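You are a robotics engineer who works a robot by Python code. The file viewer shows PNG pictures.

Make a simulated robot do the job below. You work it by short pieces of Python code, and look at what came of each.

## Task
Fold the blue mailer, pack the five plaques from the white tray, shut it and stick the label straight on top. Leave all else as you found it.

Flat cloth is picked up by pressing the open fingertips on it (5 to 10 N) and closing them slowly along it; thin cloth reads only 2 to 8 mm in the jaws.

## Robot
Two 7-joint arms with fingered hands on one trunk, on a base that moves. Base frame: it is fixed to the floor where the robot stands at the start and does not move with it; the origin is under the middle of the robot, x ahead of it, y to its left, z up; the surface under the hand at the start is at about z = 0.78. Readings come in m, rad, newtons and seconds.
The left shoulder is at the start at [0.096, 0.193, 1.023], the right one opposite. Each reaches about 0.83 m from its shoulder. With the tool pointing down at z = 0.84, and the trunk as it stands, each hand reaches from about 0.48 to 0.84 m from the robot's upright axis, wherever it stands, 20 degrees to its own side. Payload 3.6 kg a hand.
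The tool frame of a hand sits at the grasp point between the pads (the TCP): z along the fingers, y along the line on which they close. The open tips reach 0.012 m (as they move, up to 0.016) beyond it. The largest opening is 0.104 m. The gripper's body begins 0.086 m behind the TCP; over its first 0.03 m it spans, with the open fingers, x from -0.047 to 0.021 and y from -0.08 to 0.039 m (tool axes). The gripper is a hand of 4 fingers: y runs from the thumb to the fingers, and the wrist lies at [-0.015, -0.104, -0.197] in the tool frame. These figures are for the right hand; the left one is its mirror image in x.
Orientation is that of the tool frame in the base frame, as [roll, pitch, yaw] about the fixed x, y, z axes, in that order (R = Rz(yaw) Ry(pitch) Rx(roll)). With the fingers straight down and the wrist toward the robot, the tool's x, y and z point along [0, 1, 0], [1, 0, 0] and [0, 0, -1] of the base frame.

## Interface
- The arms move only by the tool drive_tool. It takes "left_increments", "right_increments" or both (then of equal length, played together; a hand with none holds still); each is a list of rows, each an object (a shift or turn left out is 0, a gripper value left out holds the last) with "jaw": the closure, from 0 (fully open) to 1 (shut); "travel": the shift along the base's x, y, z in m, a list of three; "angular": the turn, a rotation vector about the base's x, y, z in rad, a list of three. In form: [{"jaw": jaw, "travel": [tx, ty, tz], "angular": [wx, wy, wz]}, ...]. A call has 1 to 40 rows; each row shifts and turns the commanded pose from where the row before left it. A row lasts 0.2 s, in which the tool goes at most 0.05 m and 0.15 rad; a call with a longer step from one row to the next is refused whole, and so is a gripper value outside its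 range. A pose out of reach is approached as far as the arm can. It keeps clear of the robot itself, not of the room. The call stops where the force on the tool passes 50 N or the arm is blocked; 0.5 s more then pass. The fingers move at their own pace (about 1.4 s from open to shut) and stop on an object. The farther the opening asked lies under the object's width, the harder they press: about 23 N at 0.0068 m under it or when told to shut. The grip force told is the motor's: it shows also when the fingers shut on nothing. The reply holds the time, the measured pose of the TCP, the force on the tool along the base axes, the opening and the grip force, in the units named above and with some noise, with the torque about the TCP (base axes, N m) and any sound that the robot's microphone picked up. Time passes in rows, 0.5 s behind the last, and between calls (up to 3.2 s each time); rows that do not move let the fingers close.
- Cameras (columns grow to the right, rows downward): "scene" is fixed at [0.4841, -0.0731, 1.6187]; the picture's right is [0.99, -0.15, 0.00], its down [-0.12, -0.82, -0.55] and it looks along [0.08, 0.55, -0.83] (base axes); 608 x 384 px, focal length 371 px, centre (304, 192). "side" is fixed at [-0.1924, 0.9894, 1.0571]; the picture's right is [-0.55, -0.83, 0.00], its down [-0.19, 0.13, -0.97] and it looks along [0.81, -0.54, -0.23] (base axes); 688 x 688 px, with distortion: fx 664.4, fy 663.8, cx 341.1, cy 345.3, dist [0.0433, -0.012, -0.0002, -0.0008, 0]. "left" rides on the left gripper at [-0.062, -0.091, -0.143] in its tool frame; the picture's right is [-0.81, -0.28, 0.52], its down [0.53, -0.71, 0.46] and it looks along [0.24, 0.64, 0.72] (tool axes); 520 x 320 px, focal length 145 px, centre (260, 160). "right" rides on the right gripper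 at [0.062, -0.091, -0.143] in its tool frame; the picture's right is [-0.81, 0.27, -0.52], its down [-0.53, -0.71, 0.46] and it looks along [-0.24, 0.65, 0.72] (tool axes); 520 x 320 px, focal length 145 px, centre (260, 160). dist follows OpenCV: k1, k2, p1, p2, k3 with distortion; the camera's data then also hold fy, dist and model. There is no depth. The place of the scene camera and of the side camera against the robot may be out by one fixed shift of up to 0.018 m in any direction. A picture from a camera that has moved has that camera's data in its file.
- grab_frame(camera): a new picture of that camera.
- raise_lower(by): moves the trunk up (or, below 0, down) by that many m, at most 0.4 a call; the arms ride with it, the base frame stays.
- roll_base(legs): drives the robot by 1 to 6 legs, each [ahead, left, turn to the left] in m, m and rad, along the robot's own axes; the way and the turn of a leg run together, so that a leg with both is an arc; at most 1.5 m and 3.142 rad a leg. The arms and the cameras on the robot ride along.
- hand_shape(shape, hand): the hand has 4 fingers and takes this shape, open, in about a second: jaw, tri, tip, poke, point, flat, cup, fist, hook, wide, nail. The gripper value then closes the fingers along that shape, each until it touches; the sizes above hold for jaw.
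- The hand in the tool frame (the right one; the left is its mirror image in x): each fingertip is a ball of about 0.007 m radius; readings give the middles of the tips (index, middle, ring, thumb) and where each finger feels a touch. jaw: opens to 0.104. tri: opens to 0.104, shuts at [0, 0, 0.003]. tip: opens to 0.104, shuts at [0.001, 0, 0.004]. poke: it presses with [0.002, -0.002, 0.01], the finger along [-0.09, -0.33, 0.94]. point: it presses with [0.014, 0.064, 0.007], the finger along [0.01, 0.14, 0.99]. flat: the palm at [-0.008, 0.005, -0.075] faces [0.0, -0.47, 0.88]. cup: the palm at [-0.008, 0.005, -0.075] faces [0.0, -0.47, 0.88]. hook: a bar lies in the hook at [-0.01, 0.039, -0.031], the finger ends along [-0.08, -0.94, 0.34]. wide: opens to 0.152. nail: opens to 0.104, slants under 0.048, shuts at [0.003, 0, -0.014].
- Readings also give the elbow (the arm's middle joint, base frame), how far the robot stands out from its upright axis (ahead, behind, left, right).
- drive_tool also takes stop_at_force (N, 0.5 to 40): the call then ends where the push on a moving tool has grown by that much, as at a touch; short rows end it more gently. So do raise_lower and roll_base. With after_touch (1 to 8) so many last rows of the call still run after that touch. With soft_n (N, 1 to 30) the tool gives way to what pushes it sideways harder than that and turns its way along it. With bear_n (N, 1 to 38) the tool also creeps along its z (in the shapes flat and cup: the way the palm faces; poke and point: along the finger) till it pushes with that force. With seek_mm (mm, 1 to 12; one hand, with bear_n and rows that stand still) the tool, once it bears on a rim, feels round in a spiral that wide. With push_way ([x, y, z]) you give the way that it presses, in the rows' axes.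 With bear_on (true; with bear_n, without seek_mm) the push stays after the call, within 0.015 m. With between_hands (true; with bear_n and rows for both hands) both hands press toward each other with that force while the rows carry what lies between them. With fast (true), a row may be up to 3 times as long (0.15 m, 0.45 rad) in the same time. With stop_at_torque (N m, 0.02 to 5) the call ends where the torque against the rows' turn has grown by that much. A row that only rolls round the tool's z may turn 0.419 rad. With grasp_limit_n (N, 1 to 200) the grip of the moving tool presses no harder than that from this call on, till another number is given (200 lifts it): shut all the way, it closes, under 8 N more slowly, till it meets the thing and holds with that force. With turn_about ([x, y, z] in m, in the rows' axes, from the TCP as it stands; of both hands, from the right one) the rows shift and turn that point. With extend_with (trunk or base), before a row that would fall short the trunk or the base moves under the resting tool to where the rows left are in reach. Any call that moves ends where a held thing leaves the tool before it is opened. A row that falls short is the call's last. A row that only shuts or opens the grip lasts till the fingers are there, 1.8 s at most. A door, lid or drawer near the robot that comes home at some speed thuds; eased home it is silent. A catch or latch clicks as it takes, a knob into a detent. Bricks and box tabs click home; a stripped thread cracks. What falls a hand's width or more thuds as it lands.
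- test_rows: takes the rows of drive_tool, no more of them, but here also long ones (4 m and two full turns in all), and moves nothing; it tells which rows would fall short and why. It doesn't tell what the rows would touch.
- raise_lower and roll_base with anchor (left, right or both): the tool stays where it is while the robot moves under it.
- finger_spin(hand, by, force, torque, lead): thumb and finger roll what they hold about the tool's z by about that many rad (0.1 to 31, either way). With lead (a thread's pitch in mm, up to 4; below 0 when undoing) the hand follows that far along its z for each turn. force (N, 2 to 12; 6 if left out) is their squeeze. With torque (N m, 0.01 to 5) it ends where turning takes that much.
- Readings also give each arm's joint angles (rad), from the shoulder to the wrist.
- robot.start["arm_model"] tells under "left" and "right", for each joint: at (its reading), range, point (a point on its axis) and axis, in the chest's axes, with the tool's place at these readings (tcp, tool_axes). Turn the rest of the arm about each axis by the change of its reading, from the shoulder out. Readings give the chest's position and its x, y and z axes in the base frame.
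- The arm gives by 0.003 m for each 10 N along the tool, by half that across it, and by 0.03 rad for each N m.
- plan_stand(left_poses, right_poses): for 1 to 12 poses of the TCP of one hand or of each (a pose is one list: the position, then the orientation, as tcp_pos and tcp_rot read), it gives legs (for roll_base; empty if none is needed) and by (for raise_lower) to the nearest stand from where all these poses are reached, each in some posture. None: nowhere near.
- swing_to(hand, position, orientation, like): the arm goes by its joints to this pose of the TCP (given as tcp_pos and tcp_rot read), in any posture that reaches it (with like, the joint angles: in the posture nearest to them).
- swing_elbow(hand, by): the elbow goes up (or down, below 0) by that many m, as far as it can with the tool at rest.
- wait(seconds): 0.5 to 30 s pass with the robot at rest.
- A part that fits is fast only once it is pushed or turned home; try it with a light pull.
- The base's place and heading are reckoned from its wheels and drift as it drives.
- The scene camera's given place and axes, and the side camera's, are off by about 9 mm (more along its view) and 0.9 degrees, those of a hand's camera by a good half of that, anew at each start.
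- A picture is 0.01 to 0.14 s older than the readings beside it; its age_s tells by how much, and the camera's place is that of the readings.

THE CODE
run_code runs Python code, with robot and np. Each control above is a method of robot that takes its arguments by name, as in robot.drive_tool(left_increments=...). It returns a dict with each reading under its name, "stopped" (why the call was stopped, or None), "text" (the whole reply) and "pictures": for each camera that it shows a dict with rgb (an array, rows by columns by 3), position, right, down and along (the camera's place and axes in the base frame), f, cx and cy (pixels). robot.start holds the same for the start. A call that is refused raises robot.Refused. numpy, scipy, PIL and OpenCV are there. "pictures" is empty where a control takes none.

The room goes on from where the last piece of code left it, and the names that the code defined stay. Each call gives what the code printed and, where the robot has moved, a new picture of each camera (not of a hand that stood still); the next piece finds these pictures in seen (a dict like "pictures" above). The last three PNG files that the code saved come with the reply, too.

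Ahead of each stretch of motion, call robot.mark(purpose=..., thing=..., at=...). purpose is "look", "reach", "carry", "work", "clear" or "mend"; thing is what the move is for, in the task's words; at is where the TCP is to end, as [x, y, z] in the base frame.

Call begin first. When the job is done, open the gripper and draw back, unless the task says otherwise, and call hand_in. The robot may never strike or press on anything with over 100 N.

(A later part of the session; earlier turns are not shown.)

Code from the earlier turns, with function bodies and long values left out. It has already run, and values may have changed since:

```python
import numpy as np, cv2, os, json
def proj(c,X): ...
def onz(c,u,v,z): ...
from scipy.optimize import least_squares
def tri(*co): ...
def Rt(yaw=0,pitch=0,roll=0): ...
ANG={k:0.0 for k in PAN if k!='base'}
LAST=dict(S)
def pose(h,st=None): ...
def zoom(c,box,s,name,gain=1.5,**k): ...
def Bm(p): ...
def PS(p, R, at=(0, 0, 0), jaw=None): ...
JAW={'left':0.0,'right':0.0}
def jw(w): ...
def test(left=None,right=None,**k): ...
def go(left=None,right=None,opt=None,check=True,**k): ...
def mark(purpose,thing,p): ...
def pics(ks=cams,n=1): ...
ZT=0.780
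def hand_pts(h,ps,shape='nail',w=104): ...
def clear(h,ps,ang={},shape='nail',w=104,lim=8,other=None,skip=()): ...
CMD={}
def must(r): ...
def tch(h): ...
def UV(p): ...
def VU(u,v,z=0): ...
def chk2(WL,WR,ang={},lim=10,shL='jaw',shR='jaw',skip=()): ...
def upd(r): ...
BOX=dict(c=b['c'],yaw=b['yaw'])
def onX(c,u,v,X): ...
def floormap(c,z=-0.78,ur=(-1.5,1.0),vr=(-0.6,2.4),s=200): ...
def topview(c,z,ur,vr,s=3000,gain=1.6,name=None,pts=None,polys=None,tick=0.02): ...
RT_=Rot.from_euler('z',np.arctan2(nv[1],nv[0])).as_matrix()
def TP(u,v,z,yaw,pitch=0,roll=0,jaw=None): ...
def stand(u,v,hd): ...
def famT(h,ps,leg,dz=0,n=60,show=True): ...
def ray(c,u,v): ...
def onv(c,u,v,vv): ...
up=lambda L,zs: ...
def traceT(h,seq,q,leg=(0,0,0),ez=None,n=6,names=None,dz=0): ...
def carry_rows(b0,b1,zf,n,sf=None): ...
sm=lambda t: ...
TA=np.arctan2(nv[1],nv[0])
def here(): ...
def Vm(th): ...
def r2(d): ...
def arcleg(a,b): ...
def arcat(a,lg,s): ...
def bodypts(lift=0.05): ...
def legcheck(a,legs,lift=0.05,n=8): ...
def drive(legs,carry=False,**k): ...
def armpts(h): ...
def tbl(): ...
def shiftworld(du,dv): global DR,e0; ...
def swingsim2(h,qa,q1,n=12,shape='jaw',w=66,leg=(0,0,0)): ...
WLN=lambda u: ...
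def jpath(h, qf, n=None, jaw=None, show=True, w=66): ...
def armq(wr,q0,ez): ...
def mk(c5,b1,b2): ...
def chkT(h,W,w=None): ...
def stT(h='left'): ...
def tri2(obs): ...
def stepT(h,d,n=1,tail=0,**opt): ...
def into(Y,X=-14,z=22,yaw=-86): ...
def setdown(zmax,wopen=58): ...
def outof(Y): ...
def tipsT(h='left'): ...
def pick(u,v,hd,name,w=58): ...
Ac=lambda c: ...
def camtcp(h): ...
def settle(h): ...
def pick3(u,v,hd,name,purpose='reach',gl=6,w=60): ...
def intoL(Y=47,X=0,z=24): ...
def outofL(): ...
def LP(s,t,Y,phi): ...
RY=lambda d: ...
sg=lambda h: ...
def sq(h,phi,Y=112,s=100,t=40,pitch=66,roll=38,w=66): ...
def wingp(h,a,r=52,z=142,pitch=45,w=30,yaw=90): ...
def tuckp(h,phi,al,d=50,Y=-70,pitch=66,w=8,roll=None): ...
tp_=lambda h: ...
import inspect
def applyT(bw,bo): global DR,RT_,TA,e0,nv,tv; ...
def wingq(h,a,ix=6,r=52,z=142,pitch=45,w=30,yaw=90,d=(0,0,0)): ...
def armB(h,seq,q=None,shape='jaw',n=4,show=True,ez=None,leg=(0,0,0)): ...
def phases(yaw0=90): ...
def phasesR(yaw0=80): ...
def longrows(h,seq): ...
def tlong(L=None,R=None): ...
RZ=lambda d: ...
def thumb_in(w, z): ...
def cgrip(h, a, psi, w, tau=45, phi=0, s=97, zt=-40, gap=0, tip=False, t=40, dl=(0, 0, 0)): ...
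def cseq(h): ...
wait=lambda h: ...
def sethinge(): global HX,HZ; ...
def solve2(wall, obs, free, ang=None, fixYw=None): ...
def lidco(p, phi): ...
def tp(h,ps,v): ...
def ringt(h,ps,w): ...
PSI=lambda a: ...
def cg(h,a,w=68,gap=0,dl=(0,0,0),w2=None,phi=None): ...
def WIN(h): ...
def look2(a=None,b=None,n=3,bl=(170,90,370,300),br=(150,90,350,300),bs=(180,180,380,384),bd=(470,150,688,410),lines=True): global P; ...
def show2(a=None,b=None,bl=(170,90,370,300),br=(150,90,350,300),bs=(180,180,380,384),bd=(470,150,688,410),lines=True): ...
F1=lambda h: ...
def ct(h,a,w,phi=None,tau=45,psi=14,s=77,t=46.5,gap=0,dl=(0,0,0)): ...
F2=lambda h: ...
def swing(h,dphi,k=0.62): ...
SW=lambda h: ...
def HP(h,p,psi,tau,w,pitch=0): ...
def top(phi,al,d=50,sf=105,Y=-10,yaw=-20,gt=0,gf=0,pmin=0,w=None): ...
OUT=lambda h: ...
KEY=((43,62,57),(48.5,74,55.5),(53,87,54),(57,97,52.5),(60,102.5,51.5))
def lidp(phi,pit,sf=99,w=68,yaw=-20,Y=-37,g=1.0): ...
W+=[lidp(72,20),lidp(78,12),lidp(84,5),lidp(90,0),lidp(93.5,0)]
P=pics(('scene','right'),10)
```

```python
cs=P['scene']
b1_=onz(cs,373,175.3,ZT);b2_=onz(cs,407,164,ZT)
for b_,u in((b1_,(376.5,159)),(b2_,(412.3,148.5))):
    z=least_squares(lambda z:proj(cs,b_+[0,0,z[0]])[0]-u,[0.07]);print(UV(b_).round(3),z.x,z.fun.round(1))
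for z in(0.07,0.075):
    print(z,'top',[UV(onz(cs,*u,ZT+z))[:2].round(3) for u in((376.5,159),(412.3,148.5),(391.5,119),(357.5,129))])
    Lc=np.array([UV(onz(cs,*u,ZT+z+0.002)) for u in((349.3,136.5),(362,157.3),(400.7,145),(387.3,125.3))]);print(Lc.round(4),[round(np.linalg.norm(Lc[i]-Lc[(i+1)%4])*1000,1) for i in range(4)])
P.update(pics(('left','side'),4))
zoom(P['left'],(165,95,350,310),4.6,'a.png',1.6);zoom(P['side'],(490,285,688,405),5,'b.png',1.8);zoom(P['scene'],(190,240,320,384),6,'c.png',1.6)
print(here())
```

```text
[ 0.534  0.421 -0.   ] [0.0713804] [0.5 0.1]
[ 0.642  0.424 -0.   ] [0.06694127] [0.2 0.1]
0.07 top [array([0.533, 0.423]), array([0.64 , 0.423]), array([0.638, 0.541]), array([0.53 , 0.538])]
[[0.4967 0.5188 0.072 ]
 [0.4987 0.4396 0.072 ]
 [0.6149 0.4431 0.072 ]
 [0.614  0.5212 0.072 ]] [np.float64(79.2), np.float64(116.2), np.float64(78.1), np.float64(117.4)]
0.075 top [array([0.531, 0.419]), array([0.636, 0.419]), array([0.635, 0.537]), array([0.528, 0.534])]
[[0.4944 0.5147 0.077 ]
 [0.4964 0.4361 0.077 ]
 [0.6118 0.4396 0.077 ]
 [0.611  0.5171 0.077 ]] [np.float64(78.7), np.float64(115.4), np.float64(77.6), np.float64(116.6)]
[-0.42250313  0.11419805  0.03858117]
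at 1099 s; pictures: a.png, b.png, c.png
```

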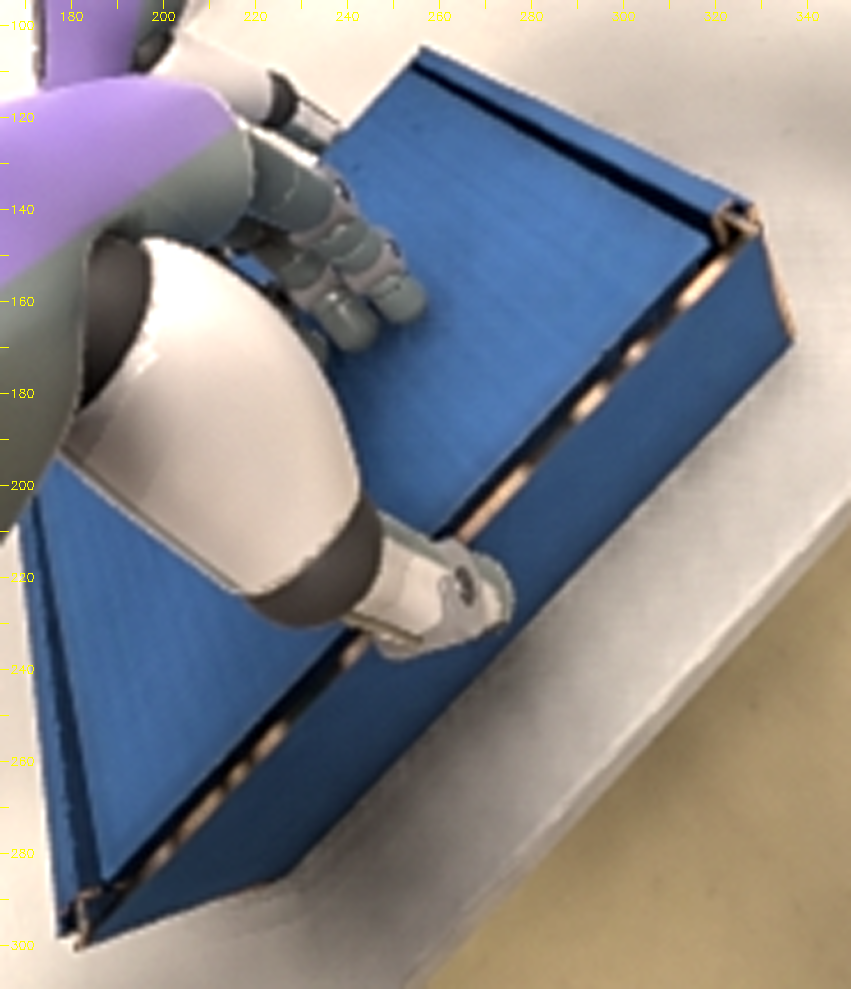

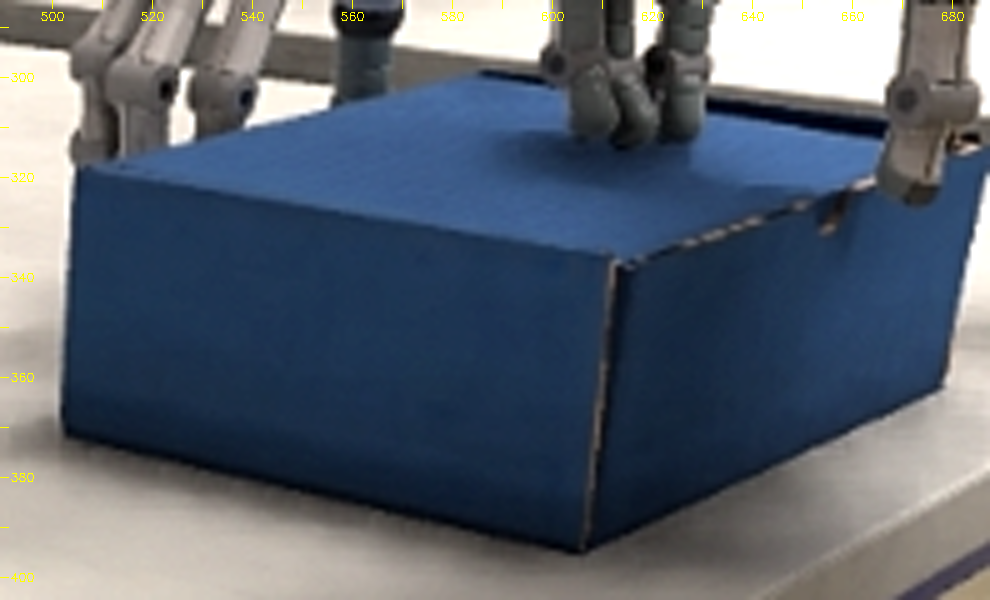

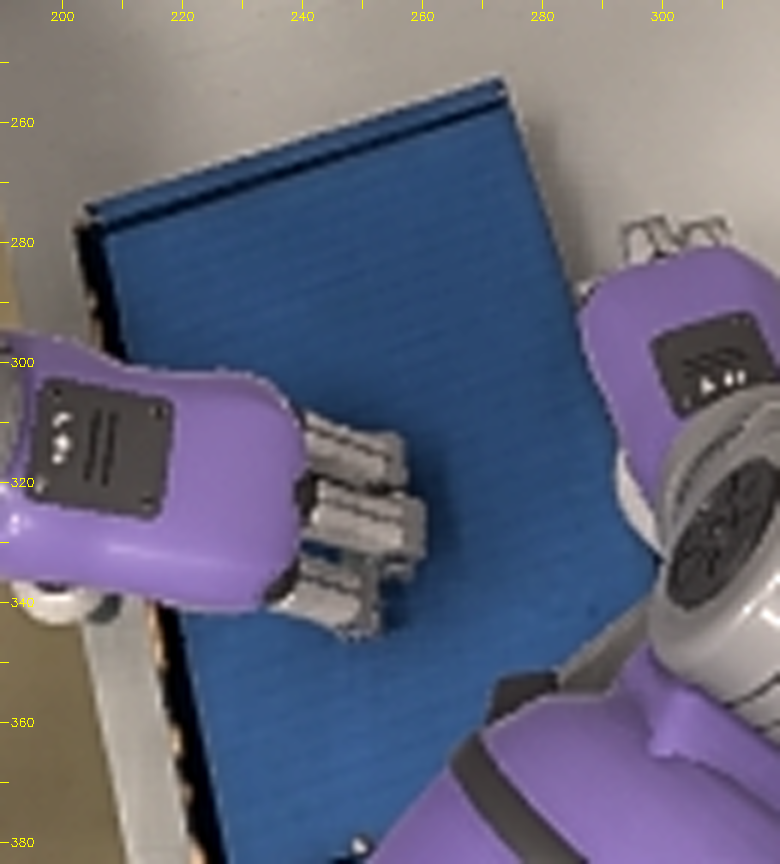

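```python
cl,cs,cd=P['left'],P['scene'],P['side']
ANG.update(lid=91.3,tuck=86,wL=88,wR=88)
wall=[(cl,(1,-1,1),(256.3,104.5)),(cl,(-1,-1,1),(327.5,138)),(cl,(-1,-1,0),(337.3,168.5)),(cl,(-1,1,0),(225,286)),(cl,(-1,1,1),(177.5,298.5))]
_,bh=solve2(wall,[(P['right'],'lid',(157,109.5),-1.3,(277.5,106.5))],())
wall=[(cs,(1,1,1),(272.7,252.5)),(cs,(-1,1,1),(203.7,274)),(cd,(1,1,1),(505,318)),(cd,(1,1,0),(502,371)),(cd,(-1,1,0),(605.5,394.7)),(cd,(-1,1,1),(611.5,335.5)),(cd,(-1,-1,0),(678,362))]
_,bs=solve2(wall,[],())
print(UV(bh['c']+[0,0,ZT]),UV(bs['c']+[0,0,ZT]),np.degrees(bh['yaw']-TA),np.degrees(bs['yaw']-TA))
def RU(yaw,th):  # palm up: fingers below, thumb on top, pointing yaw from ahead, th down
    return RZ(yaw)@RY(th)@np.array([[0,-1,0],[0,0,-1],[1,0,0]]).T
print(np.linalg.det(RU(0,0)),RU(0,0)[:,2],RU(0,0)[:,1])
```

```text
{} dx,dy,yaw,dYw,dz [-4.6  5.1 -1.4  1.5 -1.9] 
res [ 0.3 -0.3 -0.6 -0.1  0.2  0.2  0.8  0.1 -1.  -0.5 -1.  -0.2]
{} dx,dy,yaw,dYw,dz [-11.1   6.3  -1.   -0.3   1.6] 
res [ 0.4 -0.  -0.1  0.2  0.1 -0.8 -0.4  0.8 -0.   1.1  0.2 -1.   0.1  0.1]
[ 0.12536361  0.13051403 -0.00001761] [ 0.11884606  0.13162422 -0.00001761] -1.0938749223191193 -0.7210168448293142
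1.0 [1. 0. 0.] [ 0.  0. -1.]
at 1099 s; pictures: none, as the robot has not moved
```

```python
BOX.update(bh);shiftworld(0.0065,-0.001);sethinge();print(here(),UV(BOX['c']+[0,0,ZT]))
LZ=0.0715
def LPk(du=0,dv=0,dz=0,yaw=25,th=10,w=30,u=0.506,v=0.480): return (VU(u+du,v+dv,LZ+dz),RT_@RU(yaw,th),jw(w))
def back(ps,d): return (ps[0]-ps[1][:,2]*d,ps[1],ps[2])
lift=[PS([100,-30,120],Rt(86,0)),PS([20,-150,180],RZ(20)@RY(-35)@Rt(70,0))]
def rel(a,b):  # leg (rigid) from stand a to stand b
    t=r2(-a[2])@(np.array(b[:2])-a[:2]);return (t[0],t[1],np.radians(b[2]-a[2]))
def carryP(ps,a,b):  # pose riding with the robot from stand a to b
    Q=RZ(b[2]-a[2]);oa=VU(a[0],a[1]);ob=VU(b[0],b[1]);return (ob+Q@(ps[0]-oa),Q@ps[1],ps[2] if len(ps)>2 else None)
H0=here()
PLC=PS([-50,0,112],RY(14)@RU(25,10))
pre=PS([-20,-40,200],RU(15,20))
print('now');q1,_=armB('right',[CMD['right']]+lift+[pre,PLC],n=8)
q1,_=armB('right',[CMD['right']]+lift+[pre],n=8,show=False)
for st in((-0.30,0.22,25),(-0.30,0.30,15),(-0.30,0.40,0),(-0.32,0.28,22)):
    print(st);p0=carryP(pre,H0,st)
    traceT('right',[p0,back(LPk(dz=0.02),0.08),LPk(),LPk(dz=0.04,du=-0.03)],q1,leg=rel(H0,st))
```

```text
hinge 75.03485693401548 80.29410420317573
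[-0.42900313  0.11519805  0.03858117] [ 0.11886361  0.13151403 -0.00001761]
now
 0 [ 95. -21.  55.] [ 2.01  0.25 -1.08  0.93 -1.49  1.4   2.22] err 0 elb [-144. -262.  200.] d 0.563 board hand 358 arm 469 bench 130
 1 [100. -30. 120.] [ 2.13  0.24 -1.05  0.88 -1.46  1.49  2.27] err 0 elb [-141. -260.  237.] d 0.568 board hand 360 arm 471 bench 134
 2 [  20. -150.  180.] [ 1.8   0.97 -0.76  1.89 -1.41  1.11  2.2 ] err 0 elb [-260. -457.  190.] d 0.399 board hand 388 arm 514 bench 146
 3 [-20. -40. 200.] [ 2.29  0.52 -1.23  2.14 -1.88  1.72  1.3 ] err 0 elb [-165. -340.  279.] d 0.341 board hand 438 arm 558 bench 167
 4 [-50.  -0. 112.] [ 2.09  0.53 -1.31  2.24 -2.01  1.54  1.27] err 0 elb [-166. -343.  221.] d 0.315 board hand 399 arm 527 bench 156
(-0.3, 0.22, 25)
0        [0.19 0.42 0.2 ] [ 2.29  0.52 -1.23  2.14 -1.88  1.72  1.3 ] err 0 elb [0.18 0.09 0.28] umax 0.18 d 0.341 dmin 0.341 board 141
1        [0.43 0.45 0.11] [ 2.09  0.44 -1.39  1.37 -2.31  1.22  0.99] err 0 elb [0.18 0.11 0.22] umax 0.27 d 0.502 dmin 0.360 board 40
2        [0.51 0.48 0.07] [ 2.07  0.17 -1.38  0.74 -2.23  0.96  0.69] err 0 elb [0.16 0.19 0.21] umax 0.34 d 0.581 dmin 0.515 board 27
3        [0.48 0.48 0.11] [ 2.12  0.26 -1.38  1.   -2.25  1.11  0.82] err 0 elb [0.17 0.17 0.23] umax 0.33 d 0.555 dmin 0.555 board 24
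(-0.3, 0.3, 15)
0        [0.22 0.41 0.2 ] [ 2.29  0.52 -1.23  2.14 -1.88  1.72  1.3 ] err 0 elb [0.15 0.09 0.28] umax 0.15 d 0.341 dmin 0.341 board 124
1        [0.43 0.45 0.11] [ 2.08  0.4  -1.39  1.41 -2.27  1.18  0.9 ] err 0 elb [0.15 0.12 0.21] umax 0.27 d 0.494 dmin 0.360 board 40
2        [0.51 0.48 0.07] [ 2.06  0.13 -1.38  0.81 -2.19  0.95  0.61] err 0 elb [0.14 0.21 0.21] umax 0.34 d 0.574 dmin 0.508 board 27
3        [0.48 0.48 0.11] [ 2.11  0.22 -1.38  1.06 -2.22  1.09  0.74] err 0 elb [0.15 0.18 0.22] umax 0.33 d 0.547 dmin 0.547 board 24
(-0.3, 0.4, 0)
0        [0.23 0.38 0.2 ] [ 2.29  0.52 -1.23  2.14 -1.88  1.72  1.3 ] err 0 elb [0.08 0.08 0.28] umax 0.08 d 0.341 dmin 0.341 board 136
1        [0.43 0.45 0.11] [ 2.08  0.27 -1.38  1.34 -2.19  1.08  0.69] err 0 elb [0.1  0.15 0.21] umax 0.27 d 0.507 dmin 0.363 board 40
2        [0.51 0.48 0.07] [ 2.07 -0.06 -1.35  0.66 -2.07  0.87  0.34] err 0 elb [0.1  0.26 0.21] umax 0.34 d 0.586 dmin 0.520 board 27
3        [0.48 0.48 0.11] [ 2.11  0.07 -1.37  0.98 -2.12  1.01  0.53] err 0 elb [0.11 0.22 0.22] umax 0.33 d 0.557 dmin 0.557 board 24
(-0.32, 0.28, 22)
0        [0.18 0.46 0.2 ] [ 2.29  0.52 -1.23  2.14 -1.88  1.72  1.3 ] err 0 elb [0.15 0.12 0.28] umax 0.15 d 0.341 dmin 0.341 board 129
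1        [0.43 0.45 0.11] [ 2.07  0.52 -1.37  1.4  -2.27  1.17  0.89] err 0 elb [0.15 0.12 0.21] umax 0.27 d 0.497 dmin 0.358 board 37
2        [0.51 0.48 0.07] [ 2.06  0.24 -1.36  0.79 -2.19  0.94  0.6 ] err 0 elb [0.14 0.21 0.21] umax 0.34 d 0.577 dmin 0.510 board 27
3        [0.48 0.48 0.11] [ 2.11  0.34 -1.36  1.04 -2.22  1.08  0.73] err 0 elb [0.15 0.18 0.22] umax 0.33 d 0.549 dmin 0.549 board 24
at 1099 s; pictures: none, as the robot has not moved
```

```python
ST=(-0.31,0.27,22.0);H0=here()
for h in('left','right'):settle(h)
pre=carryP(LPk(du=-0.115,dv=-0.10,dz=0.075,w=36),ST,H0);print('pre',Bm(pre[0]).round())
cR=Bm(CMD['right'][0]);cL=Bm(CMD['left'][0])
WR=[PS(cR+[12,-5,45],Rt(86,0),jaw=jw(70)),PS([125,-60,135],RZ(20)@RY(-35)@Rt(60,0),jaw=jw(50)),pre]
WL=[PS(cL+[0,0,35],Rt(-22,0)),PS([-45,60,160],Rt(-45,8),jaw=jw(40)),PS([-20,135,170],Rt(-70,15),jaw=jw(10))]
chk2(WL,WR,lim=15);print(test(WL,WR,w=0.135))
qR,_=armB('right',[CMD['right']]+WR,n=8);qL,_=armB('left',[CMD['left']]+WL,n=8)
lg=[arcleg(H0,ST)];print(lg)
for s in(0.33,0.66,1.0):
    st=arcat(H0,lg[0],s);print(st.round(2))
    traceT('right',[carryP(WR[-1],H0,st)],qR,leg=rel(H0,st));traceT('left',[carryP(WL[-1],H0,st)],qL,leg=rel(H0,st))
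```

```text
settle left [-0.2 -0.8 -0.3] vs cmd [-0.1 -0.5  2.1]
settle right [ 1.3 -1.5  0.2] vs cmd [ 0.4 -2.  -3.1]
pre [ 147. -174.  147.]
0 L [-58. -30.  89.] ['th-F 6', 'f-lid 1'] R [ 95. -23.  52.] ['th-B 8', 'f-B 5', 'th-lid 8', 'f-lid 5']
1 L [-58. -30.  97.] ['th-F 12', 'f-lid 9'] R [100. -25.  75.] ['th-B 14', 'f-B 13', 'th-lid 14', 'f-lid 13']
26 rows: ['every row is in reach']
True
 0 [ 95. -23.  52.] [ 2.01  0.25 -1.08  0.92 -1.49  1.4   2.21] err 0 elb [-145. -263.  199.] d 0.563 board hand 360 arm 470 bench 129
 1 [107. -28.  97.] [ 2.1   0.22 -1.06  0.83 -1.47  1.46  2.22] err 0 elb [-140. -254.  227.] d 0.573 board hand 361 arm 471 bench 133
 2 [125. -60. 135.] [ 1.86  0.61 -0.93  1.53 -1.67  0.92  2.3 ] err 0 elb [-189. -370.  171.] d 0.473 board hand 372 arm 493 bench 116
 3 [ 147. -174.  147.] [ 2.17  0.75 -1.4   1.78 -2.2   1.29  1.01] err 0 elb [-200. -402.  242.] d 0.424 board hand 420 arm 548 bench 129
 0 [-58. -30.  89.] [ 2.12  0.5  -1.35  2.14  0.97 -1.56  1.23] err 0 elb [-172.  301.  229.] d 0.340 board hand 414 arm 278 bench 162
 1 [-58. -30. 124.] [ 2.18  0.51 -1.29  2.1   1.09 -1.56  1.14] err 0 elb [-172.  302.  248.] d 0.349 board hand 415 arm 279 bench 165
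 2 [-45.  60. 160.] [ 2.1   0.91 -1.11  2.13  1.4  -1.2   0.43] err 0 elb [-248.  405.  238.] d 0.343 board hand 353 arm 290 bench 181
 3 [-20. 135. 170.] [ 1.96  1.03 -0.96  1.78  1.97 -1.19 -0.53] err 0 elb [-280.  428.  219.] d 0.423 board hand 257 arm 262 bench 195
[[0.14729786052750218, 0.12999597544995353, 0.38329906698825944]]
[-0.38  0.16  7.29]
0        [0.32 0.09 0.15] [ 2.17  0.75 -1.4   1.78 -2.2   1.29  1.01] err 0 elb [ 0.   -0.18  0.24] umax 0.15 d 0.424 dmin 0.424 board 391
0        [0.12 0.38 0.17] [ 1.96  1.03 -0.96  1.78  1.97 -1.19 -0.53] err 0 elb [-0.17  0.64  0.22] umax 0.07 d 0.423 dmin 0.423 board 192
[-0.34  0.21 14.53]
0        [0.37 0.23 0.15] [ 2.17  0.75 -1.4   1.78 -2.2   1.29  1.01] err 0 elb [ 0.08 -0.07  0.24] umax 0.19 d 0.424 dmin 0.424 board 252
0        [0.13 0.49 0.17] [ 1.96  1.03 -0.96  1.78  1.97 -1.19 -0.53] err 0 elb [-0.19  0.72  0.22] umax 0.06 d 0.423 dmin 0.423 board 121
[-0.31  0.27 22.  ]
0        [0.39 0.38 0.15] [ 2.17  0.75 -1.4   1.78 -2.2   1.29  1.01] err 0 elb [0.15 0.04 0.24] umax 0.22 d 0.424 dmin 0.424 board 105
0        [0.13 0.61 0.17] [ 1.96  1.03 -0.96  1.78  1.97 -1.19 -0.53] err 0 elb [-0.22  0.79  0.22] umax 0.04 d 0.423 dmin 0.423 board 118
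at 1099 s; pictures: scene, side
```

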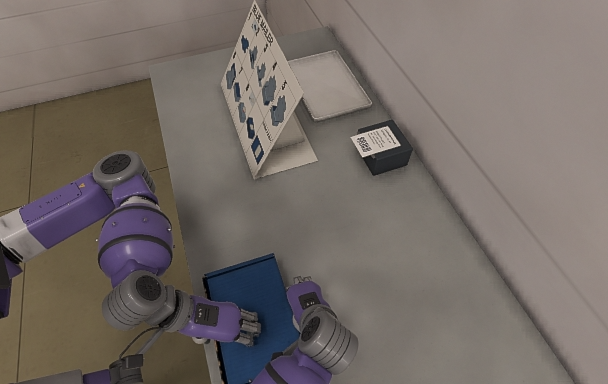

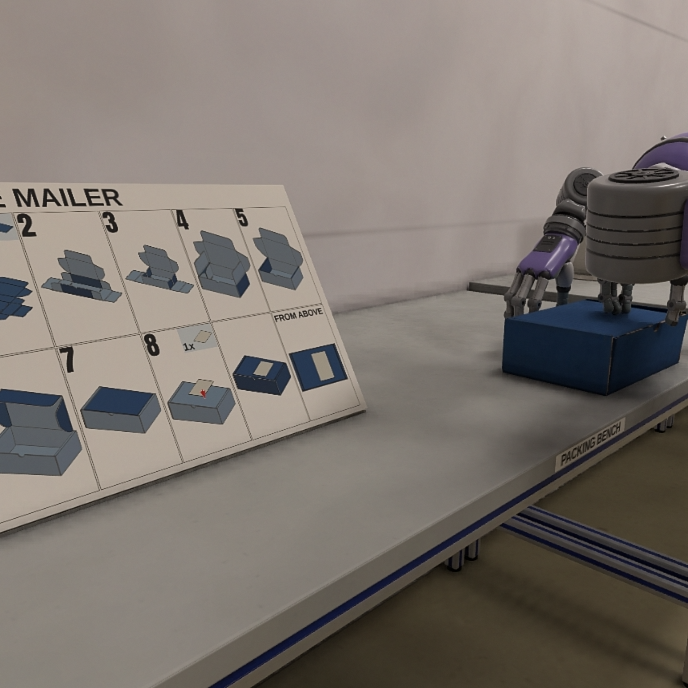

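```python
mark('clear','blue mailer',WL[0])
r=must(go(WL[:1],WR[:1],v=0.02))
look2(bl=(130,60,430,320),br=(0,20,330,320),bs=(150,200,350,384),bd=(490,220,688,410))
```

```text
3 rows: ['every row is in reach']
t 1100.6 stopped: None
   left [-58.2 -30.6 122.7] F [ 0.6 -0.1  0.9] w 0.0694 ff 0.0 touch [] 
   right [105.2 -27.4  96.1] F [-0.2 -0.5  0.4] w 0.0703 ff 0.0 touch []
at 1101 s; pictures: scene, right, left, side, a.png, b.png
```

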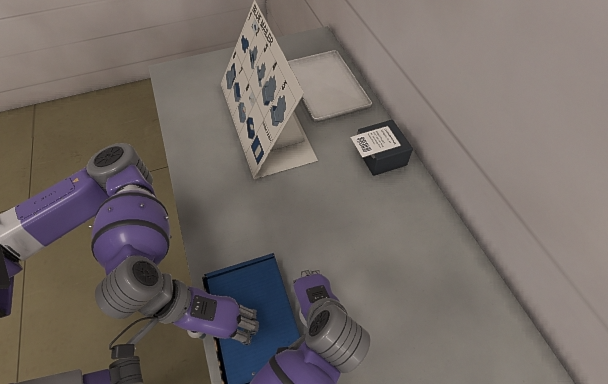

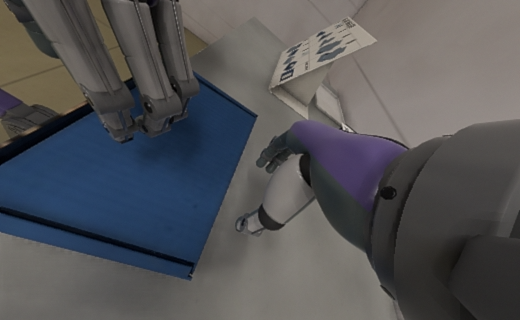

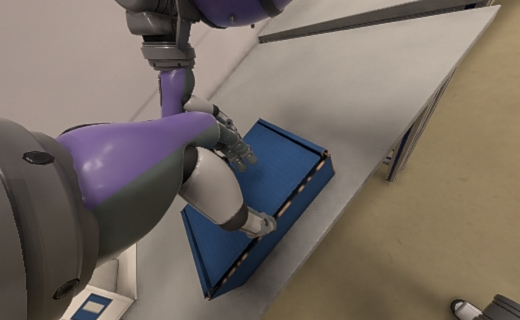

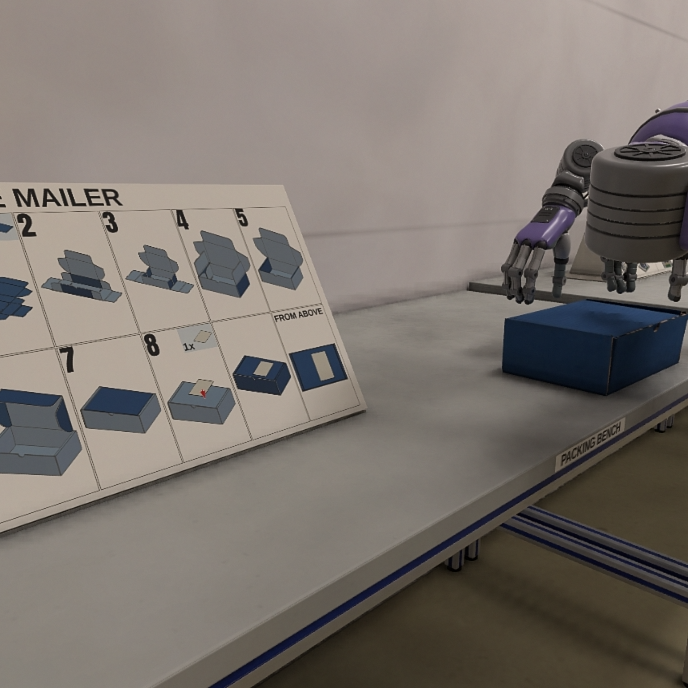

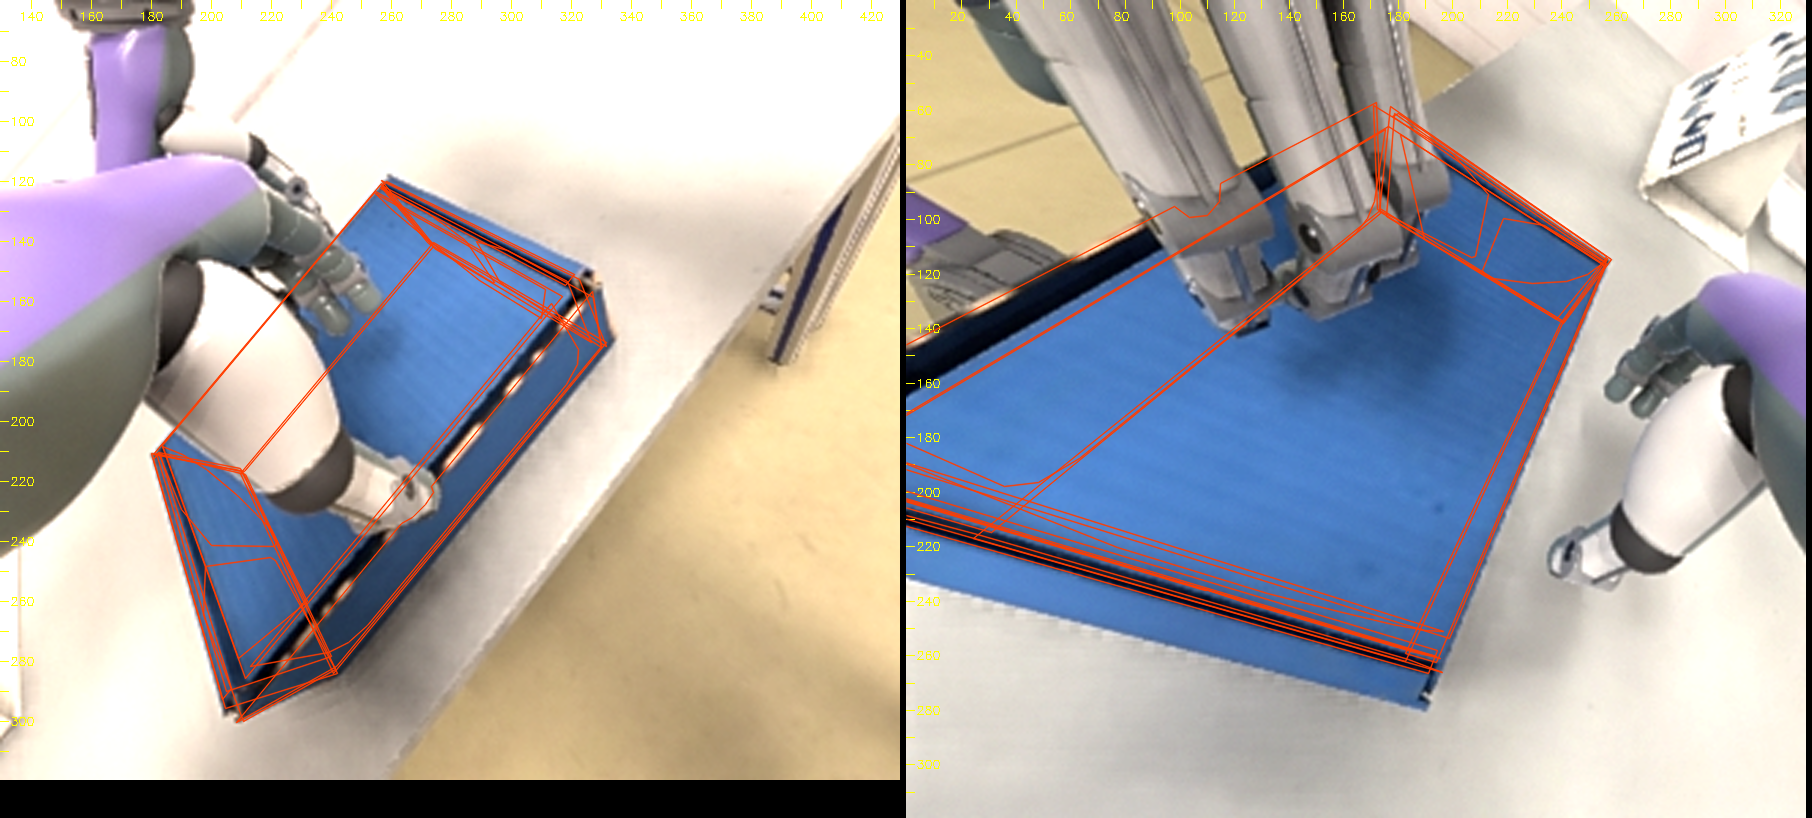

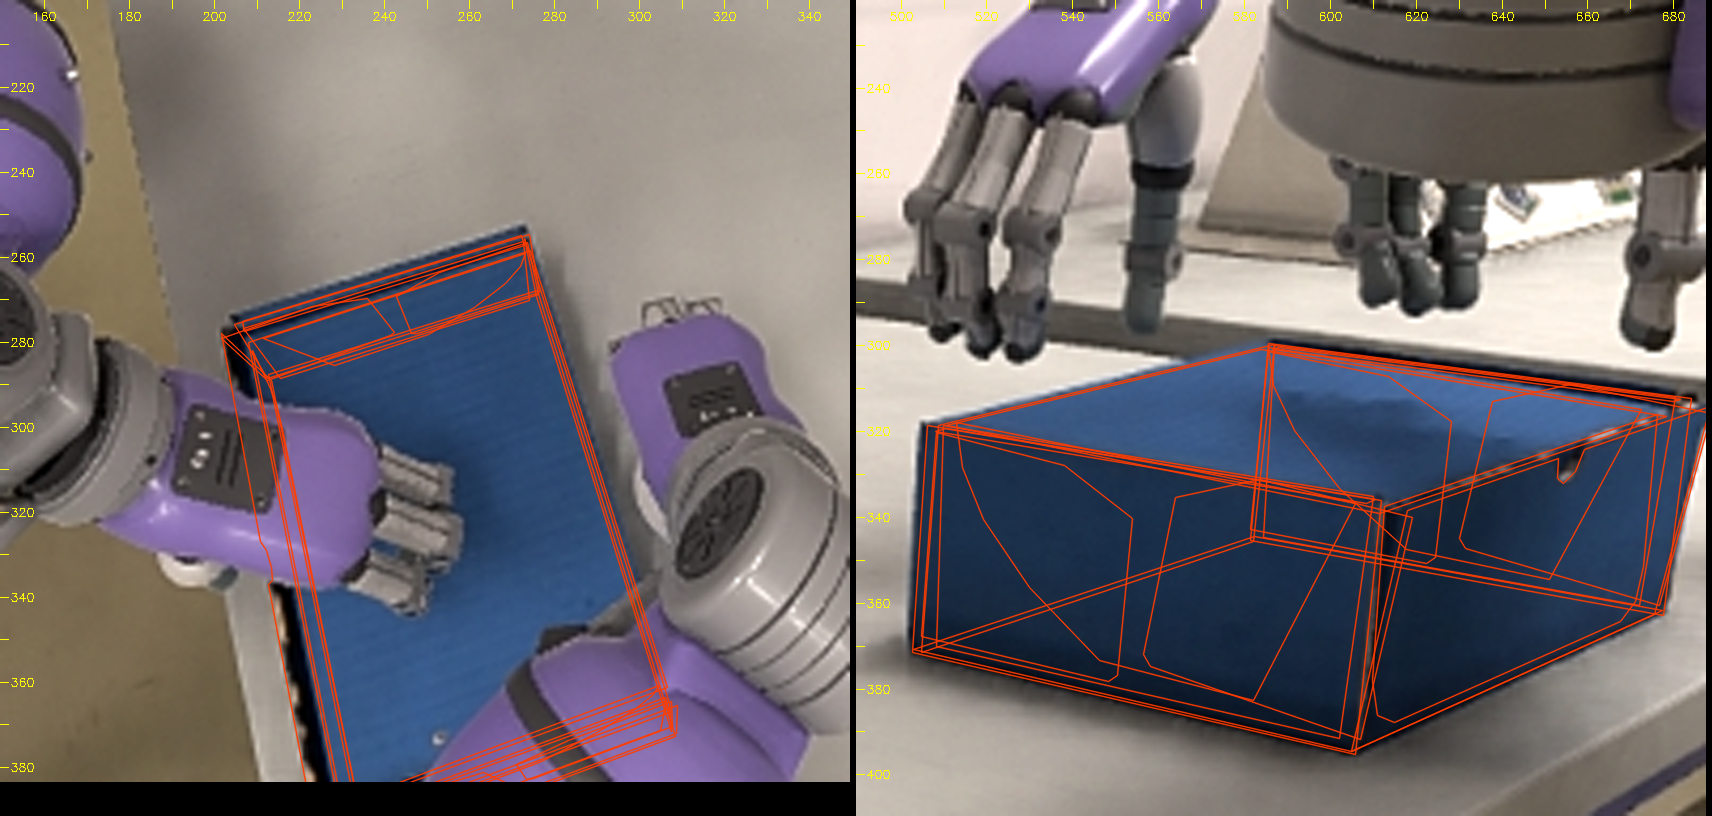

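```python
mark('reach','label',LPk())
r=robot.hand_shape(shape='tri',hand='right');upd(r);JAW['right']=0.0
WR2=[PS([125,-60,135],RZ(20)@RY(-35)@Rt(60,0),jaw=jw(70)),pre]
r=must(go(WL[1:],WR2,w=0.135))
r=drive([arcleg(here(),ST)])
for h in('left','right'):settle(h);print(UV(CMD[h][0]).round(3),LAST[h+'_joint angles'],UV(np.array(LAST[h+'_elbow'])).round(2))
P=pics(('scene','right','side'),6)
LAB=np.array([VU(0.4967,0.5188,0.072),VU(0.4987,0.4396,0.072),VU(0.6149,0.4431,0.072),VU(0.614,0.5212,0.072)])
zoom(P['right'],(100,0,420,320),3,'a.png',1.8,lines=[proj(P['right'],np.r_[LAB,LAB[:1]])]);
```

```text
24 rows: ['every row is in reach']
t 1107.1 stopped: None
   left [-21.3 137.  169.3] F [-0.1  0.3  0.6] w 0.0113 ff 0.1 touch [] 
   right [ 145.9 -172.3  146.5] F [ 0.1  0.2 -0.1] w 0.0367 ff 0.0 touch [] 
t 1109.2 None [-0.315  0.269 21.009] []
   left [ -0.9 469.  170. ] F [-0.9  0.5  0.6] w 0.012 ff 0.0
   right [266.  238.3 146.3] F [ 0.4 -0.1 -0.5] w 0.0367 ff 0.0
settle left [-2.1 -2.3 -2.5] vs cmd [-2.1 -2.3 -2.5]
[0.124 0.598 0.167] [1.958, 1.025, -0.963, 1.777, 1.962, -1.197, -0.524] [-0.22  0.79  0.22]
settle right [-0.2 -1.   2.8] vs cmd [-0.2 -1.   2.8]
[0.389 0.364 0.149] [2.164, 0.749, -1.407, 1.773, -2.197, 1.283, 1.018] [0.14 0.03 0.24]
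at 1109 s; pictures: scene, right, left, side, a.png
```

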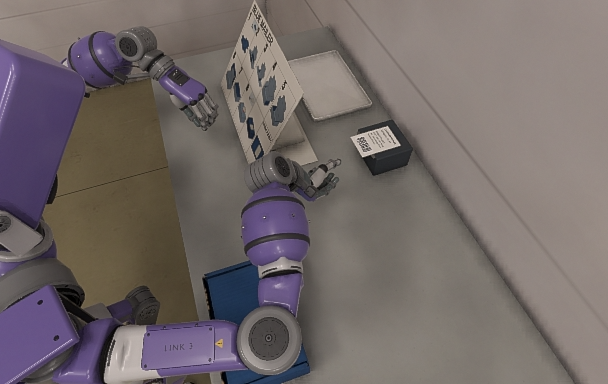

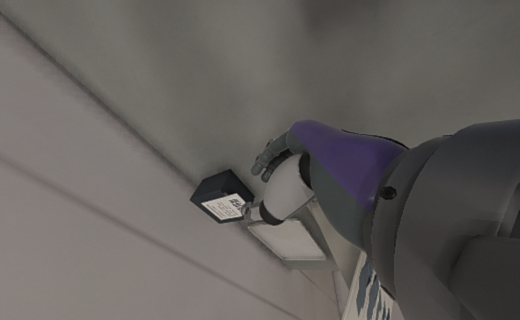

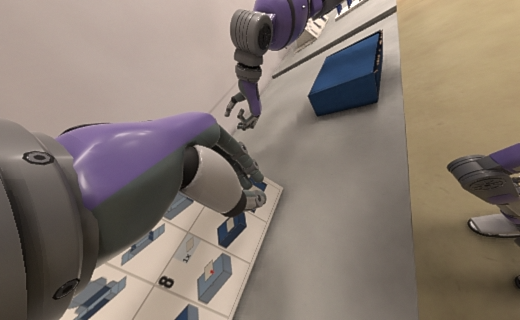

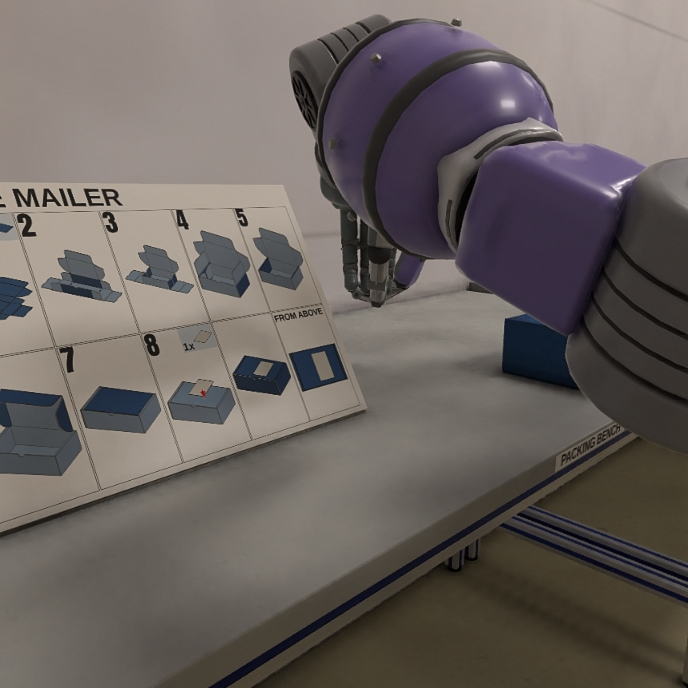

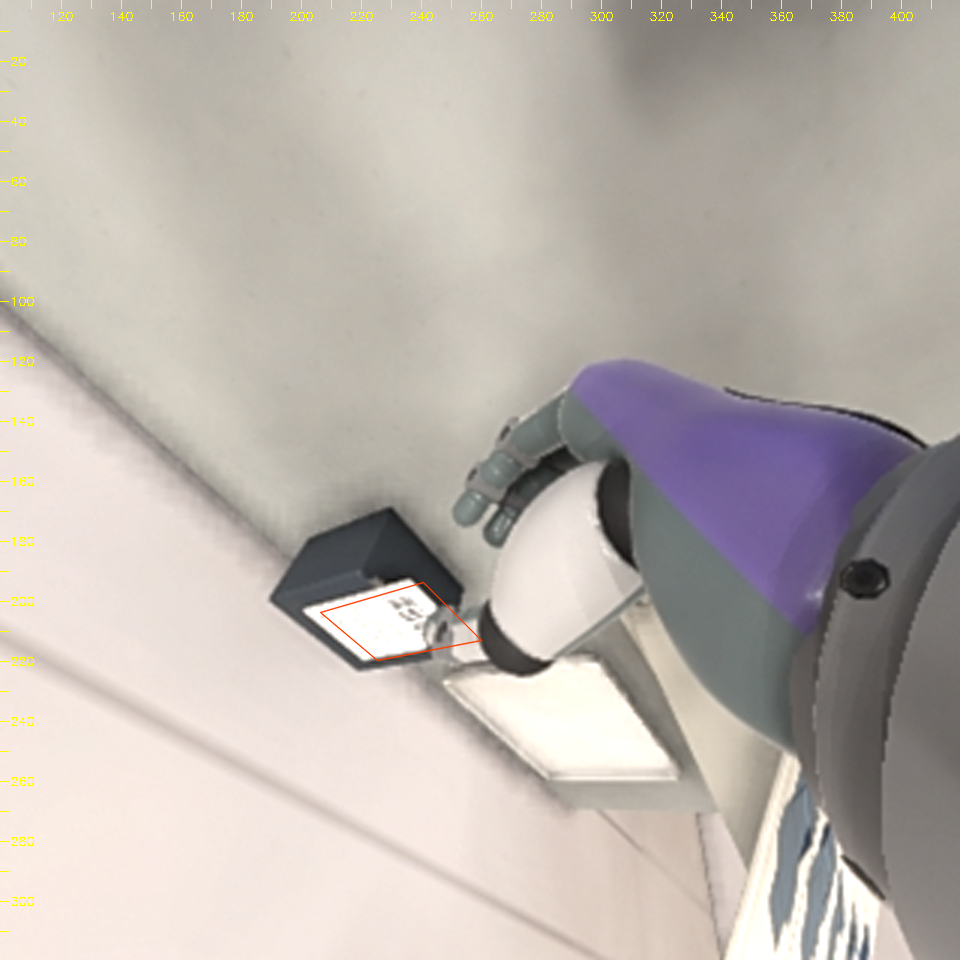

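```python
zoom(P['right'],(182,160,272,235),12,'a.png',1.3);P.update(pics(('left',),4));zoom(P['left'],(200,20,400,230),4.6,'b.png',1.4);
```

```text
at 1109 s; pictures: a.png, b.png
```

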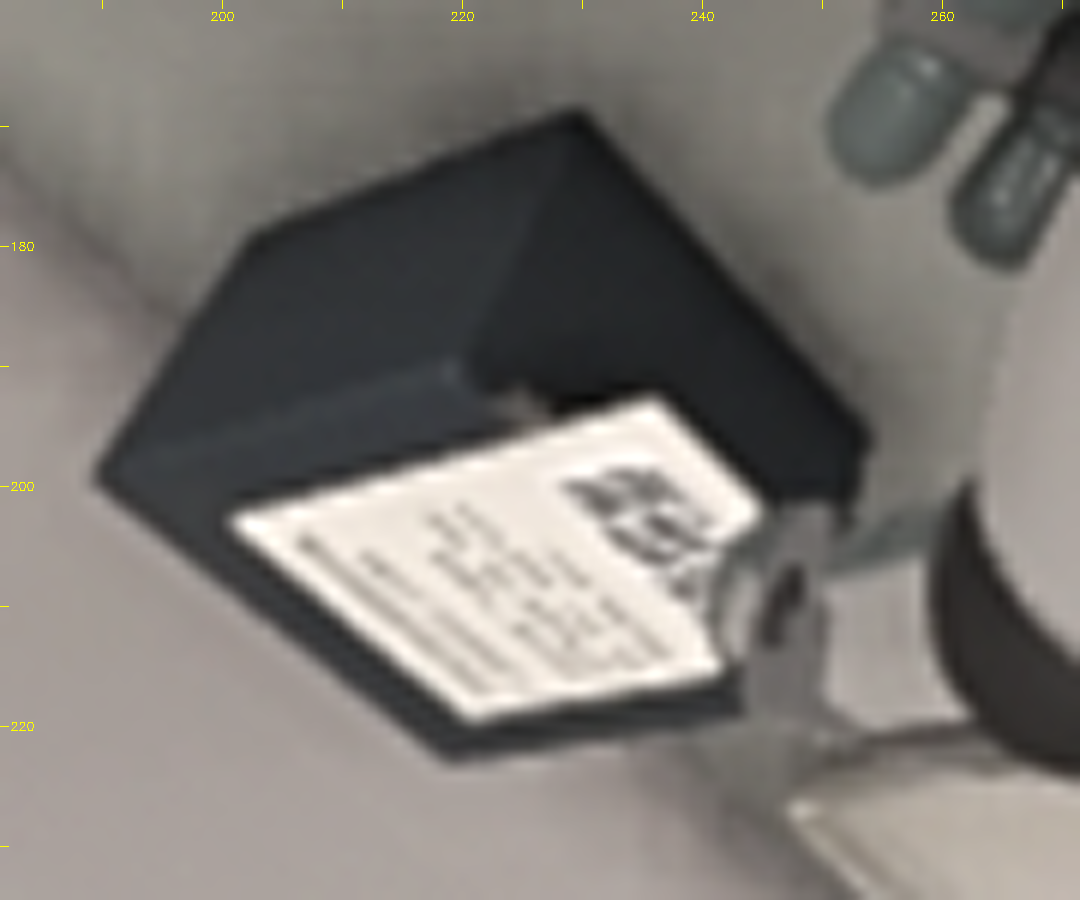

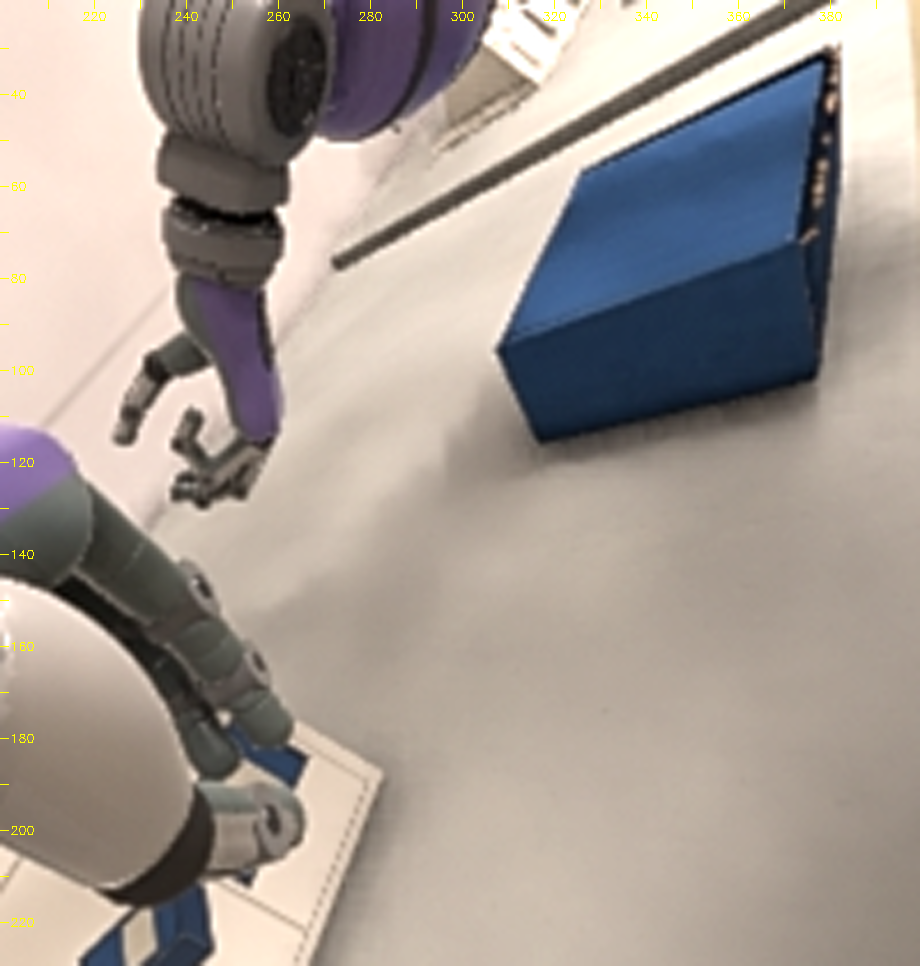

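```python
cr,cl=P['right'],P['left']
for nm,u in(('disp FR bottom',(229.5,168.3)),('disp BR bottom',(202,179)),('disp FL bottom',(254.3,196))):print(nm,UV(onz(cr,*u,ZT)).round(4))
b_=onz(cr,229.5,168.3,ZT);z=least_squares(lambda z:proj(cr,b_+[0,0,z[0]])[0]-(219.3,190.3),[0.07]);print('height',z.x,z.fun)
b_=onz(cr,202,179,ZT);z=least_squares(lambda z:proj(cr,b_+[0,0,z[0]])[0]-(189,199),[0.07]);print('height',z.x,z.fun)
for z in(0.068,0.072,0.076):
    L=np.array([UV(onz(cr,*u,ZT+z)) for u in((236.3,192.2),(200.2,202.8),(220.5,219.7))]);print(z,L.round(4).tolist(),np.linalg.norm(L[0]-L[1]).round(4),np.linalg.norm(L[2]-L[1]).round(4))
print('board foot',UV(onz(cl,283,188,ZT+0.002)).round(4))
wall=[(cl,(1,1,1),(307.5,95.5)),(cl,(1,1,0),(316.7,115.7)),(cl,(-1,1,0),(377,102)),(cl,(-1,1,1),(373.3,71.7)),(cl,(1,-1,1),(325.7,57)),(cl,(-1,-1,1),(380,30.5))]
_,bl=solve2(wall,[],());print(UV(bl['c']+[0,0,ZT]),np.degrees(bl['yaw']-TA))
```

```text
disp FR bottom [ 0.5408  0.4111 -0.    ]
disp BR bottom [ 0.6504  0.412  -0.    ]
disp FL bottom [ 0.5402  0.532  -0.    ]
height [0.07248403] [-0.6455953 -0.3230091]
height [0.07095021] [-0.14514002 -0.09585369]
0.068 [[0.51, 0.4356, 0.068], [0.6361, 0.4381, 0.068], [0.6373, 0.523, 0.068]] 0.1261 0.0849
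0.072 [[0.5056, 0.4319, 0.072], [0.6291, 0.4344, 0.072], [0.6303, 0.5175, 0.072]] 0.1235 0.0831
0.076 [[0.5012, 0.4282, 0.076], [0.6221, 0.4307, 0.076], [0.6233, 0.512, 0.076]] 0.1209 0.0814
board foot [0.2159 0.5146 0.002 ]
{} dx,dy,yaw,dYw,dz [-3.8 -4.7 -0.4 -3.3 -3.5] 
res [-0.2 -0.4  0.3  0.8  0.5  0.3 -0.5 -0.  -0.1 -0.1 -0.4 -1.1]
[ 0.11502348  0.12685442 -0.00001761] -1.4649674150006722
at 1109 s; pictures: none, as the robot has not moved
```

```python
C1=P['right'];LZ=0.075
G=lambda **k:LPk(**{**dict(u=0.510,v=0.470),**k})
W=[back(G(dz=0.025,w=46,dv=-0.015),0.085),back(G(w=50,dz=0.0),0.045)]
traceT('right',[CMD['right']]+W+[G()],LAST['right_joint angles']);print(test(right=W+[G()]))
mark('reach','label',G())
r=must(go(right=W,v=0.03));settle('right');print(UV(CMD['right'][0]).round(4))
P=pics(('scene','right'),8)
zoom(P['right'],(165,130,300,255),8,'a.png',1.3);zoom(P['scene'],(290,105,425,215),8,'b.png',1.3);
```

```text
0        [0.39 0.36 0.15] [ 2.17  0.76 -1.4   1.77 -2.19  1.28  1.01] err 0 elb [0.14 0.03 0.24] umax 0.22 d 0.424 dmin 0.424 board 120
1        [0.43 0.42 0.11] [ 2.13  0.55 -1.44  1.45 -2.22  1.15  0.92] err 0 elb [0.15 0.09 0.23] umax 0.27 d 0.488 dmin 0.435 board 66
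2        [0.47 0.45 0.08] [ 2.09  0.39 -1.45  1.15 -2.22  1.03  0.82] err 0 elb [0.15 0.14 0.22] umax 0.30 d 0.535 dmin 0.496 board 47
3        [0.51 0.47 0.07] [ 2.09  0.2  -1.43  0.75 -2.13  0.91  0.6 ] err 0 elb [0.14 0.2  0.22] umax 0.34 d 0.580 dmin 0.543 board 38
7 rows: ['every row is in reach']
True
6 rows: ['every row is in reach']
t 1110.8 stopped: None
   left [ -0.9 469.  170.4] F [-0.2 -0.1 -0.6] w 0.012 ff 0.0 touch [] 
   right [342.4 327.2  79.8] F [ 0.6 -0.6  0.5] w 0.0493 ff 0.2 touch [] 
settle right [ 1.9 -1.2  3.2] vs cmd [-0.5 -0.7  0.2]
[0.4692 0.4507 0.083 ]
at 1111 s; pictures: scene, right, side, a.png, b.png
```

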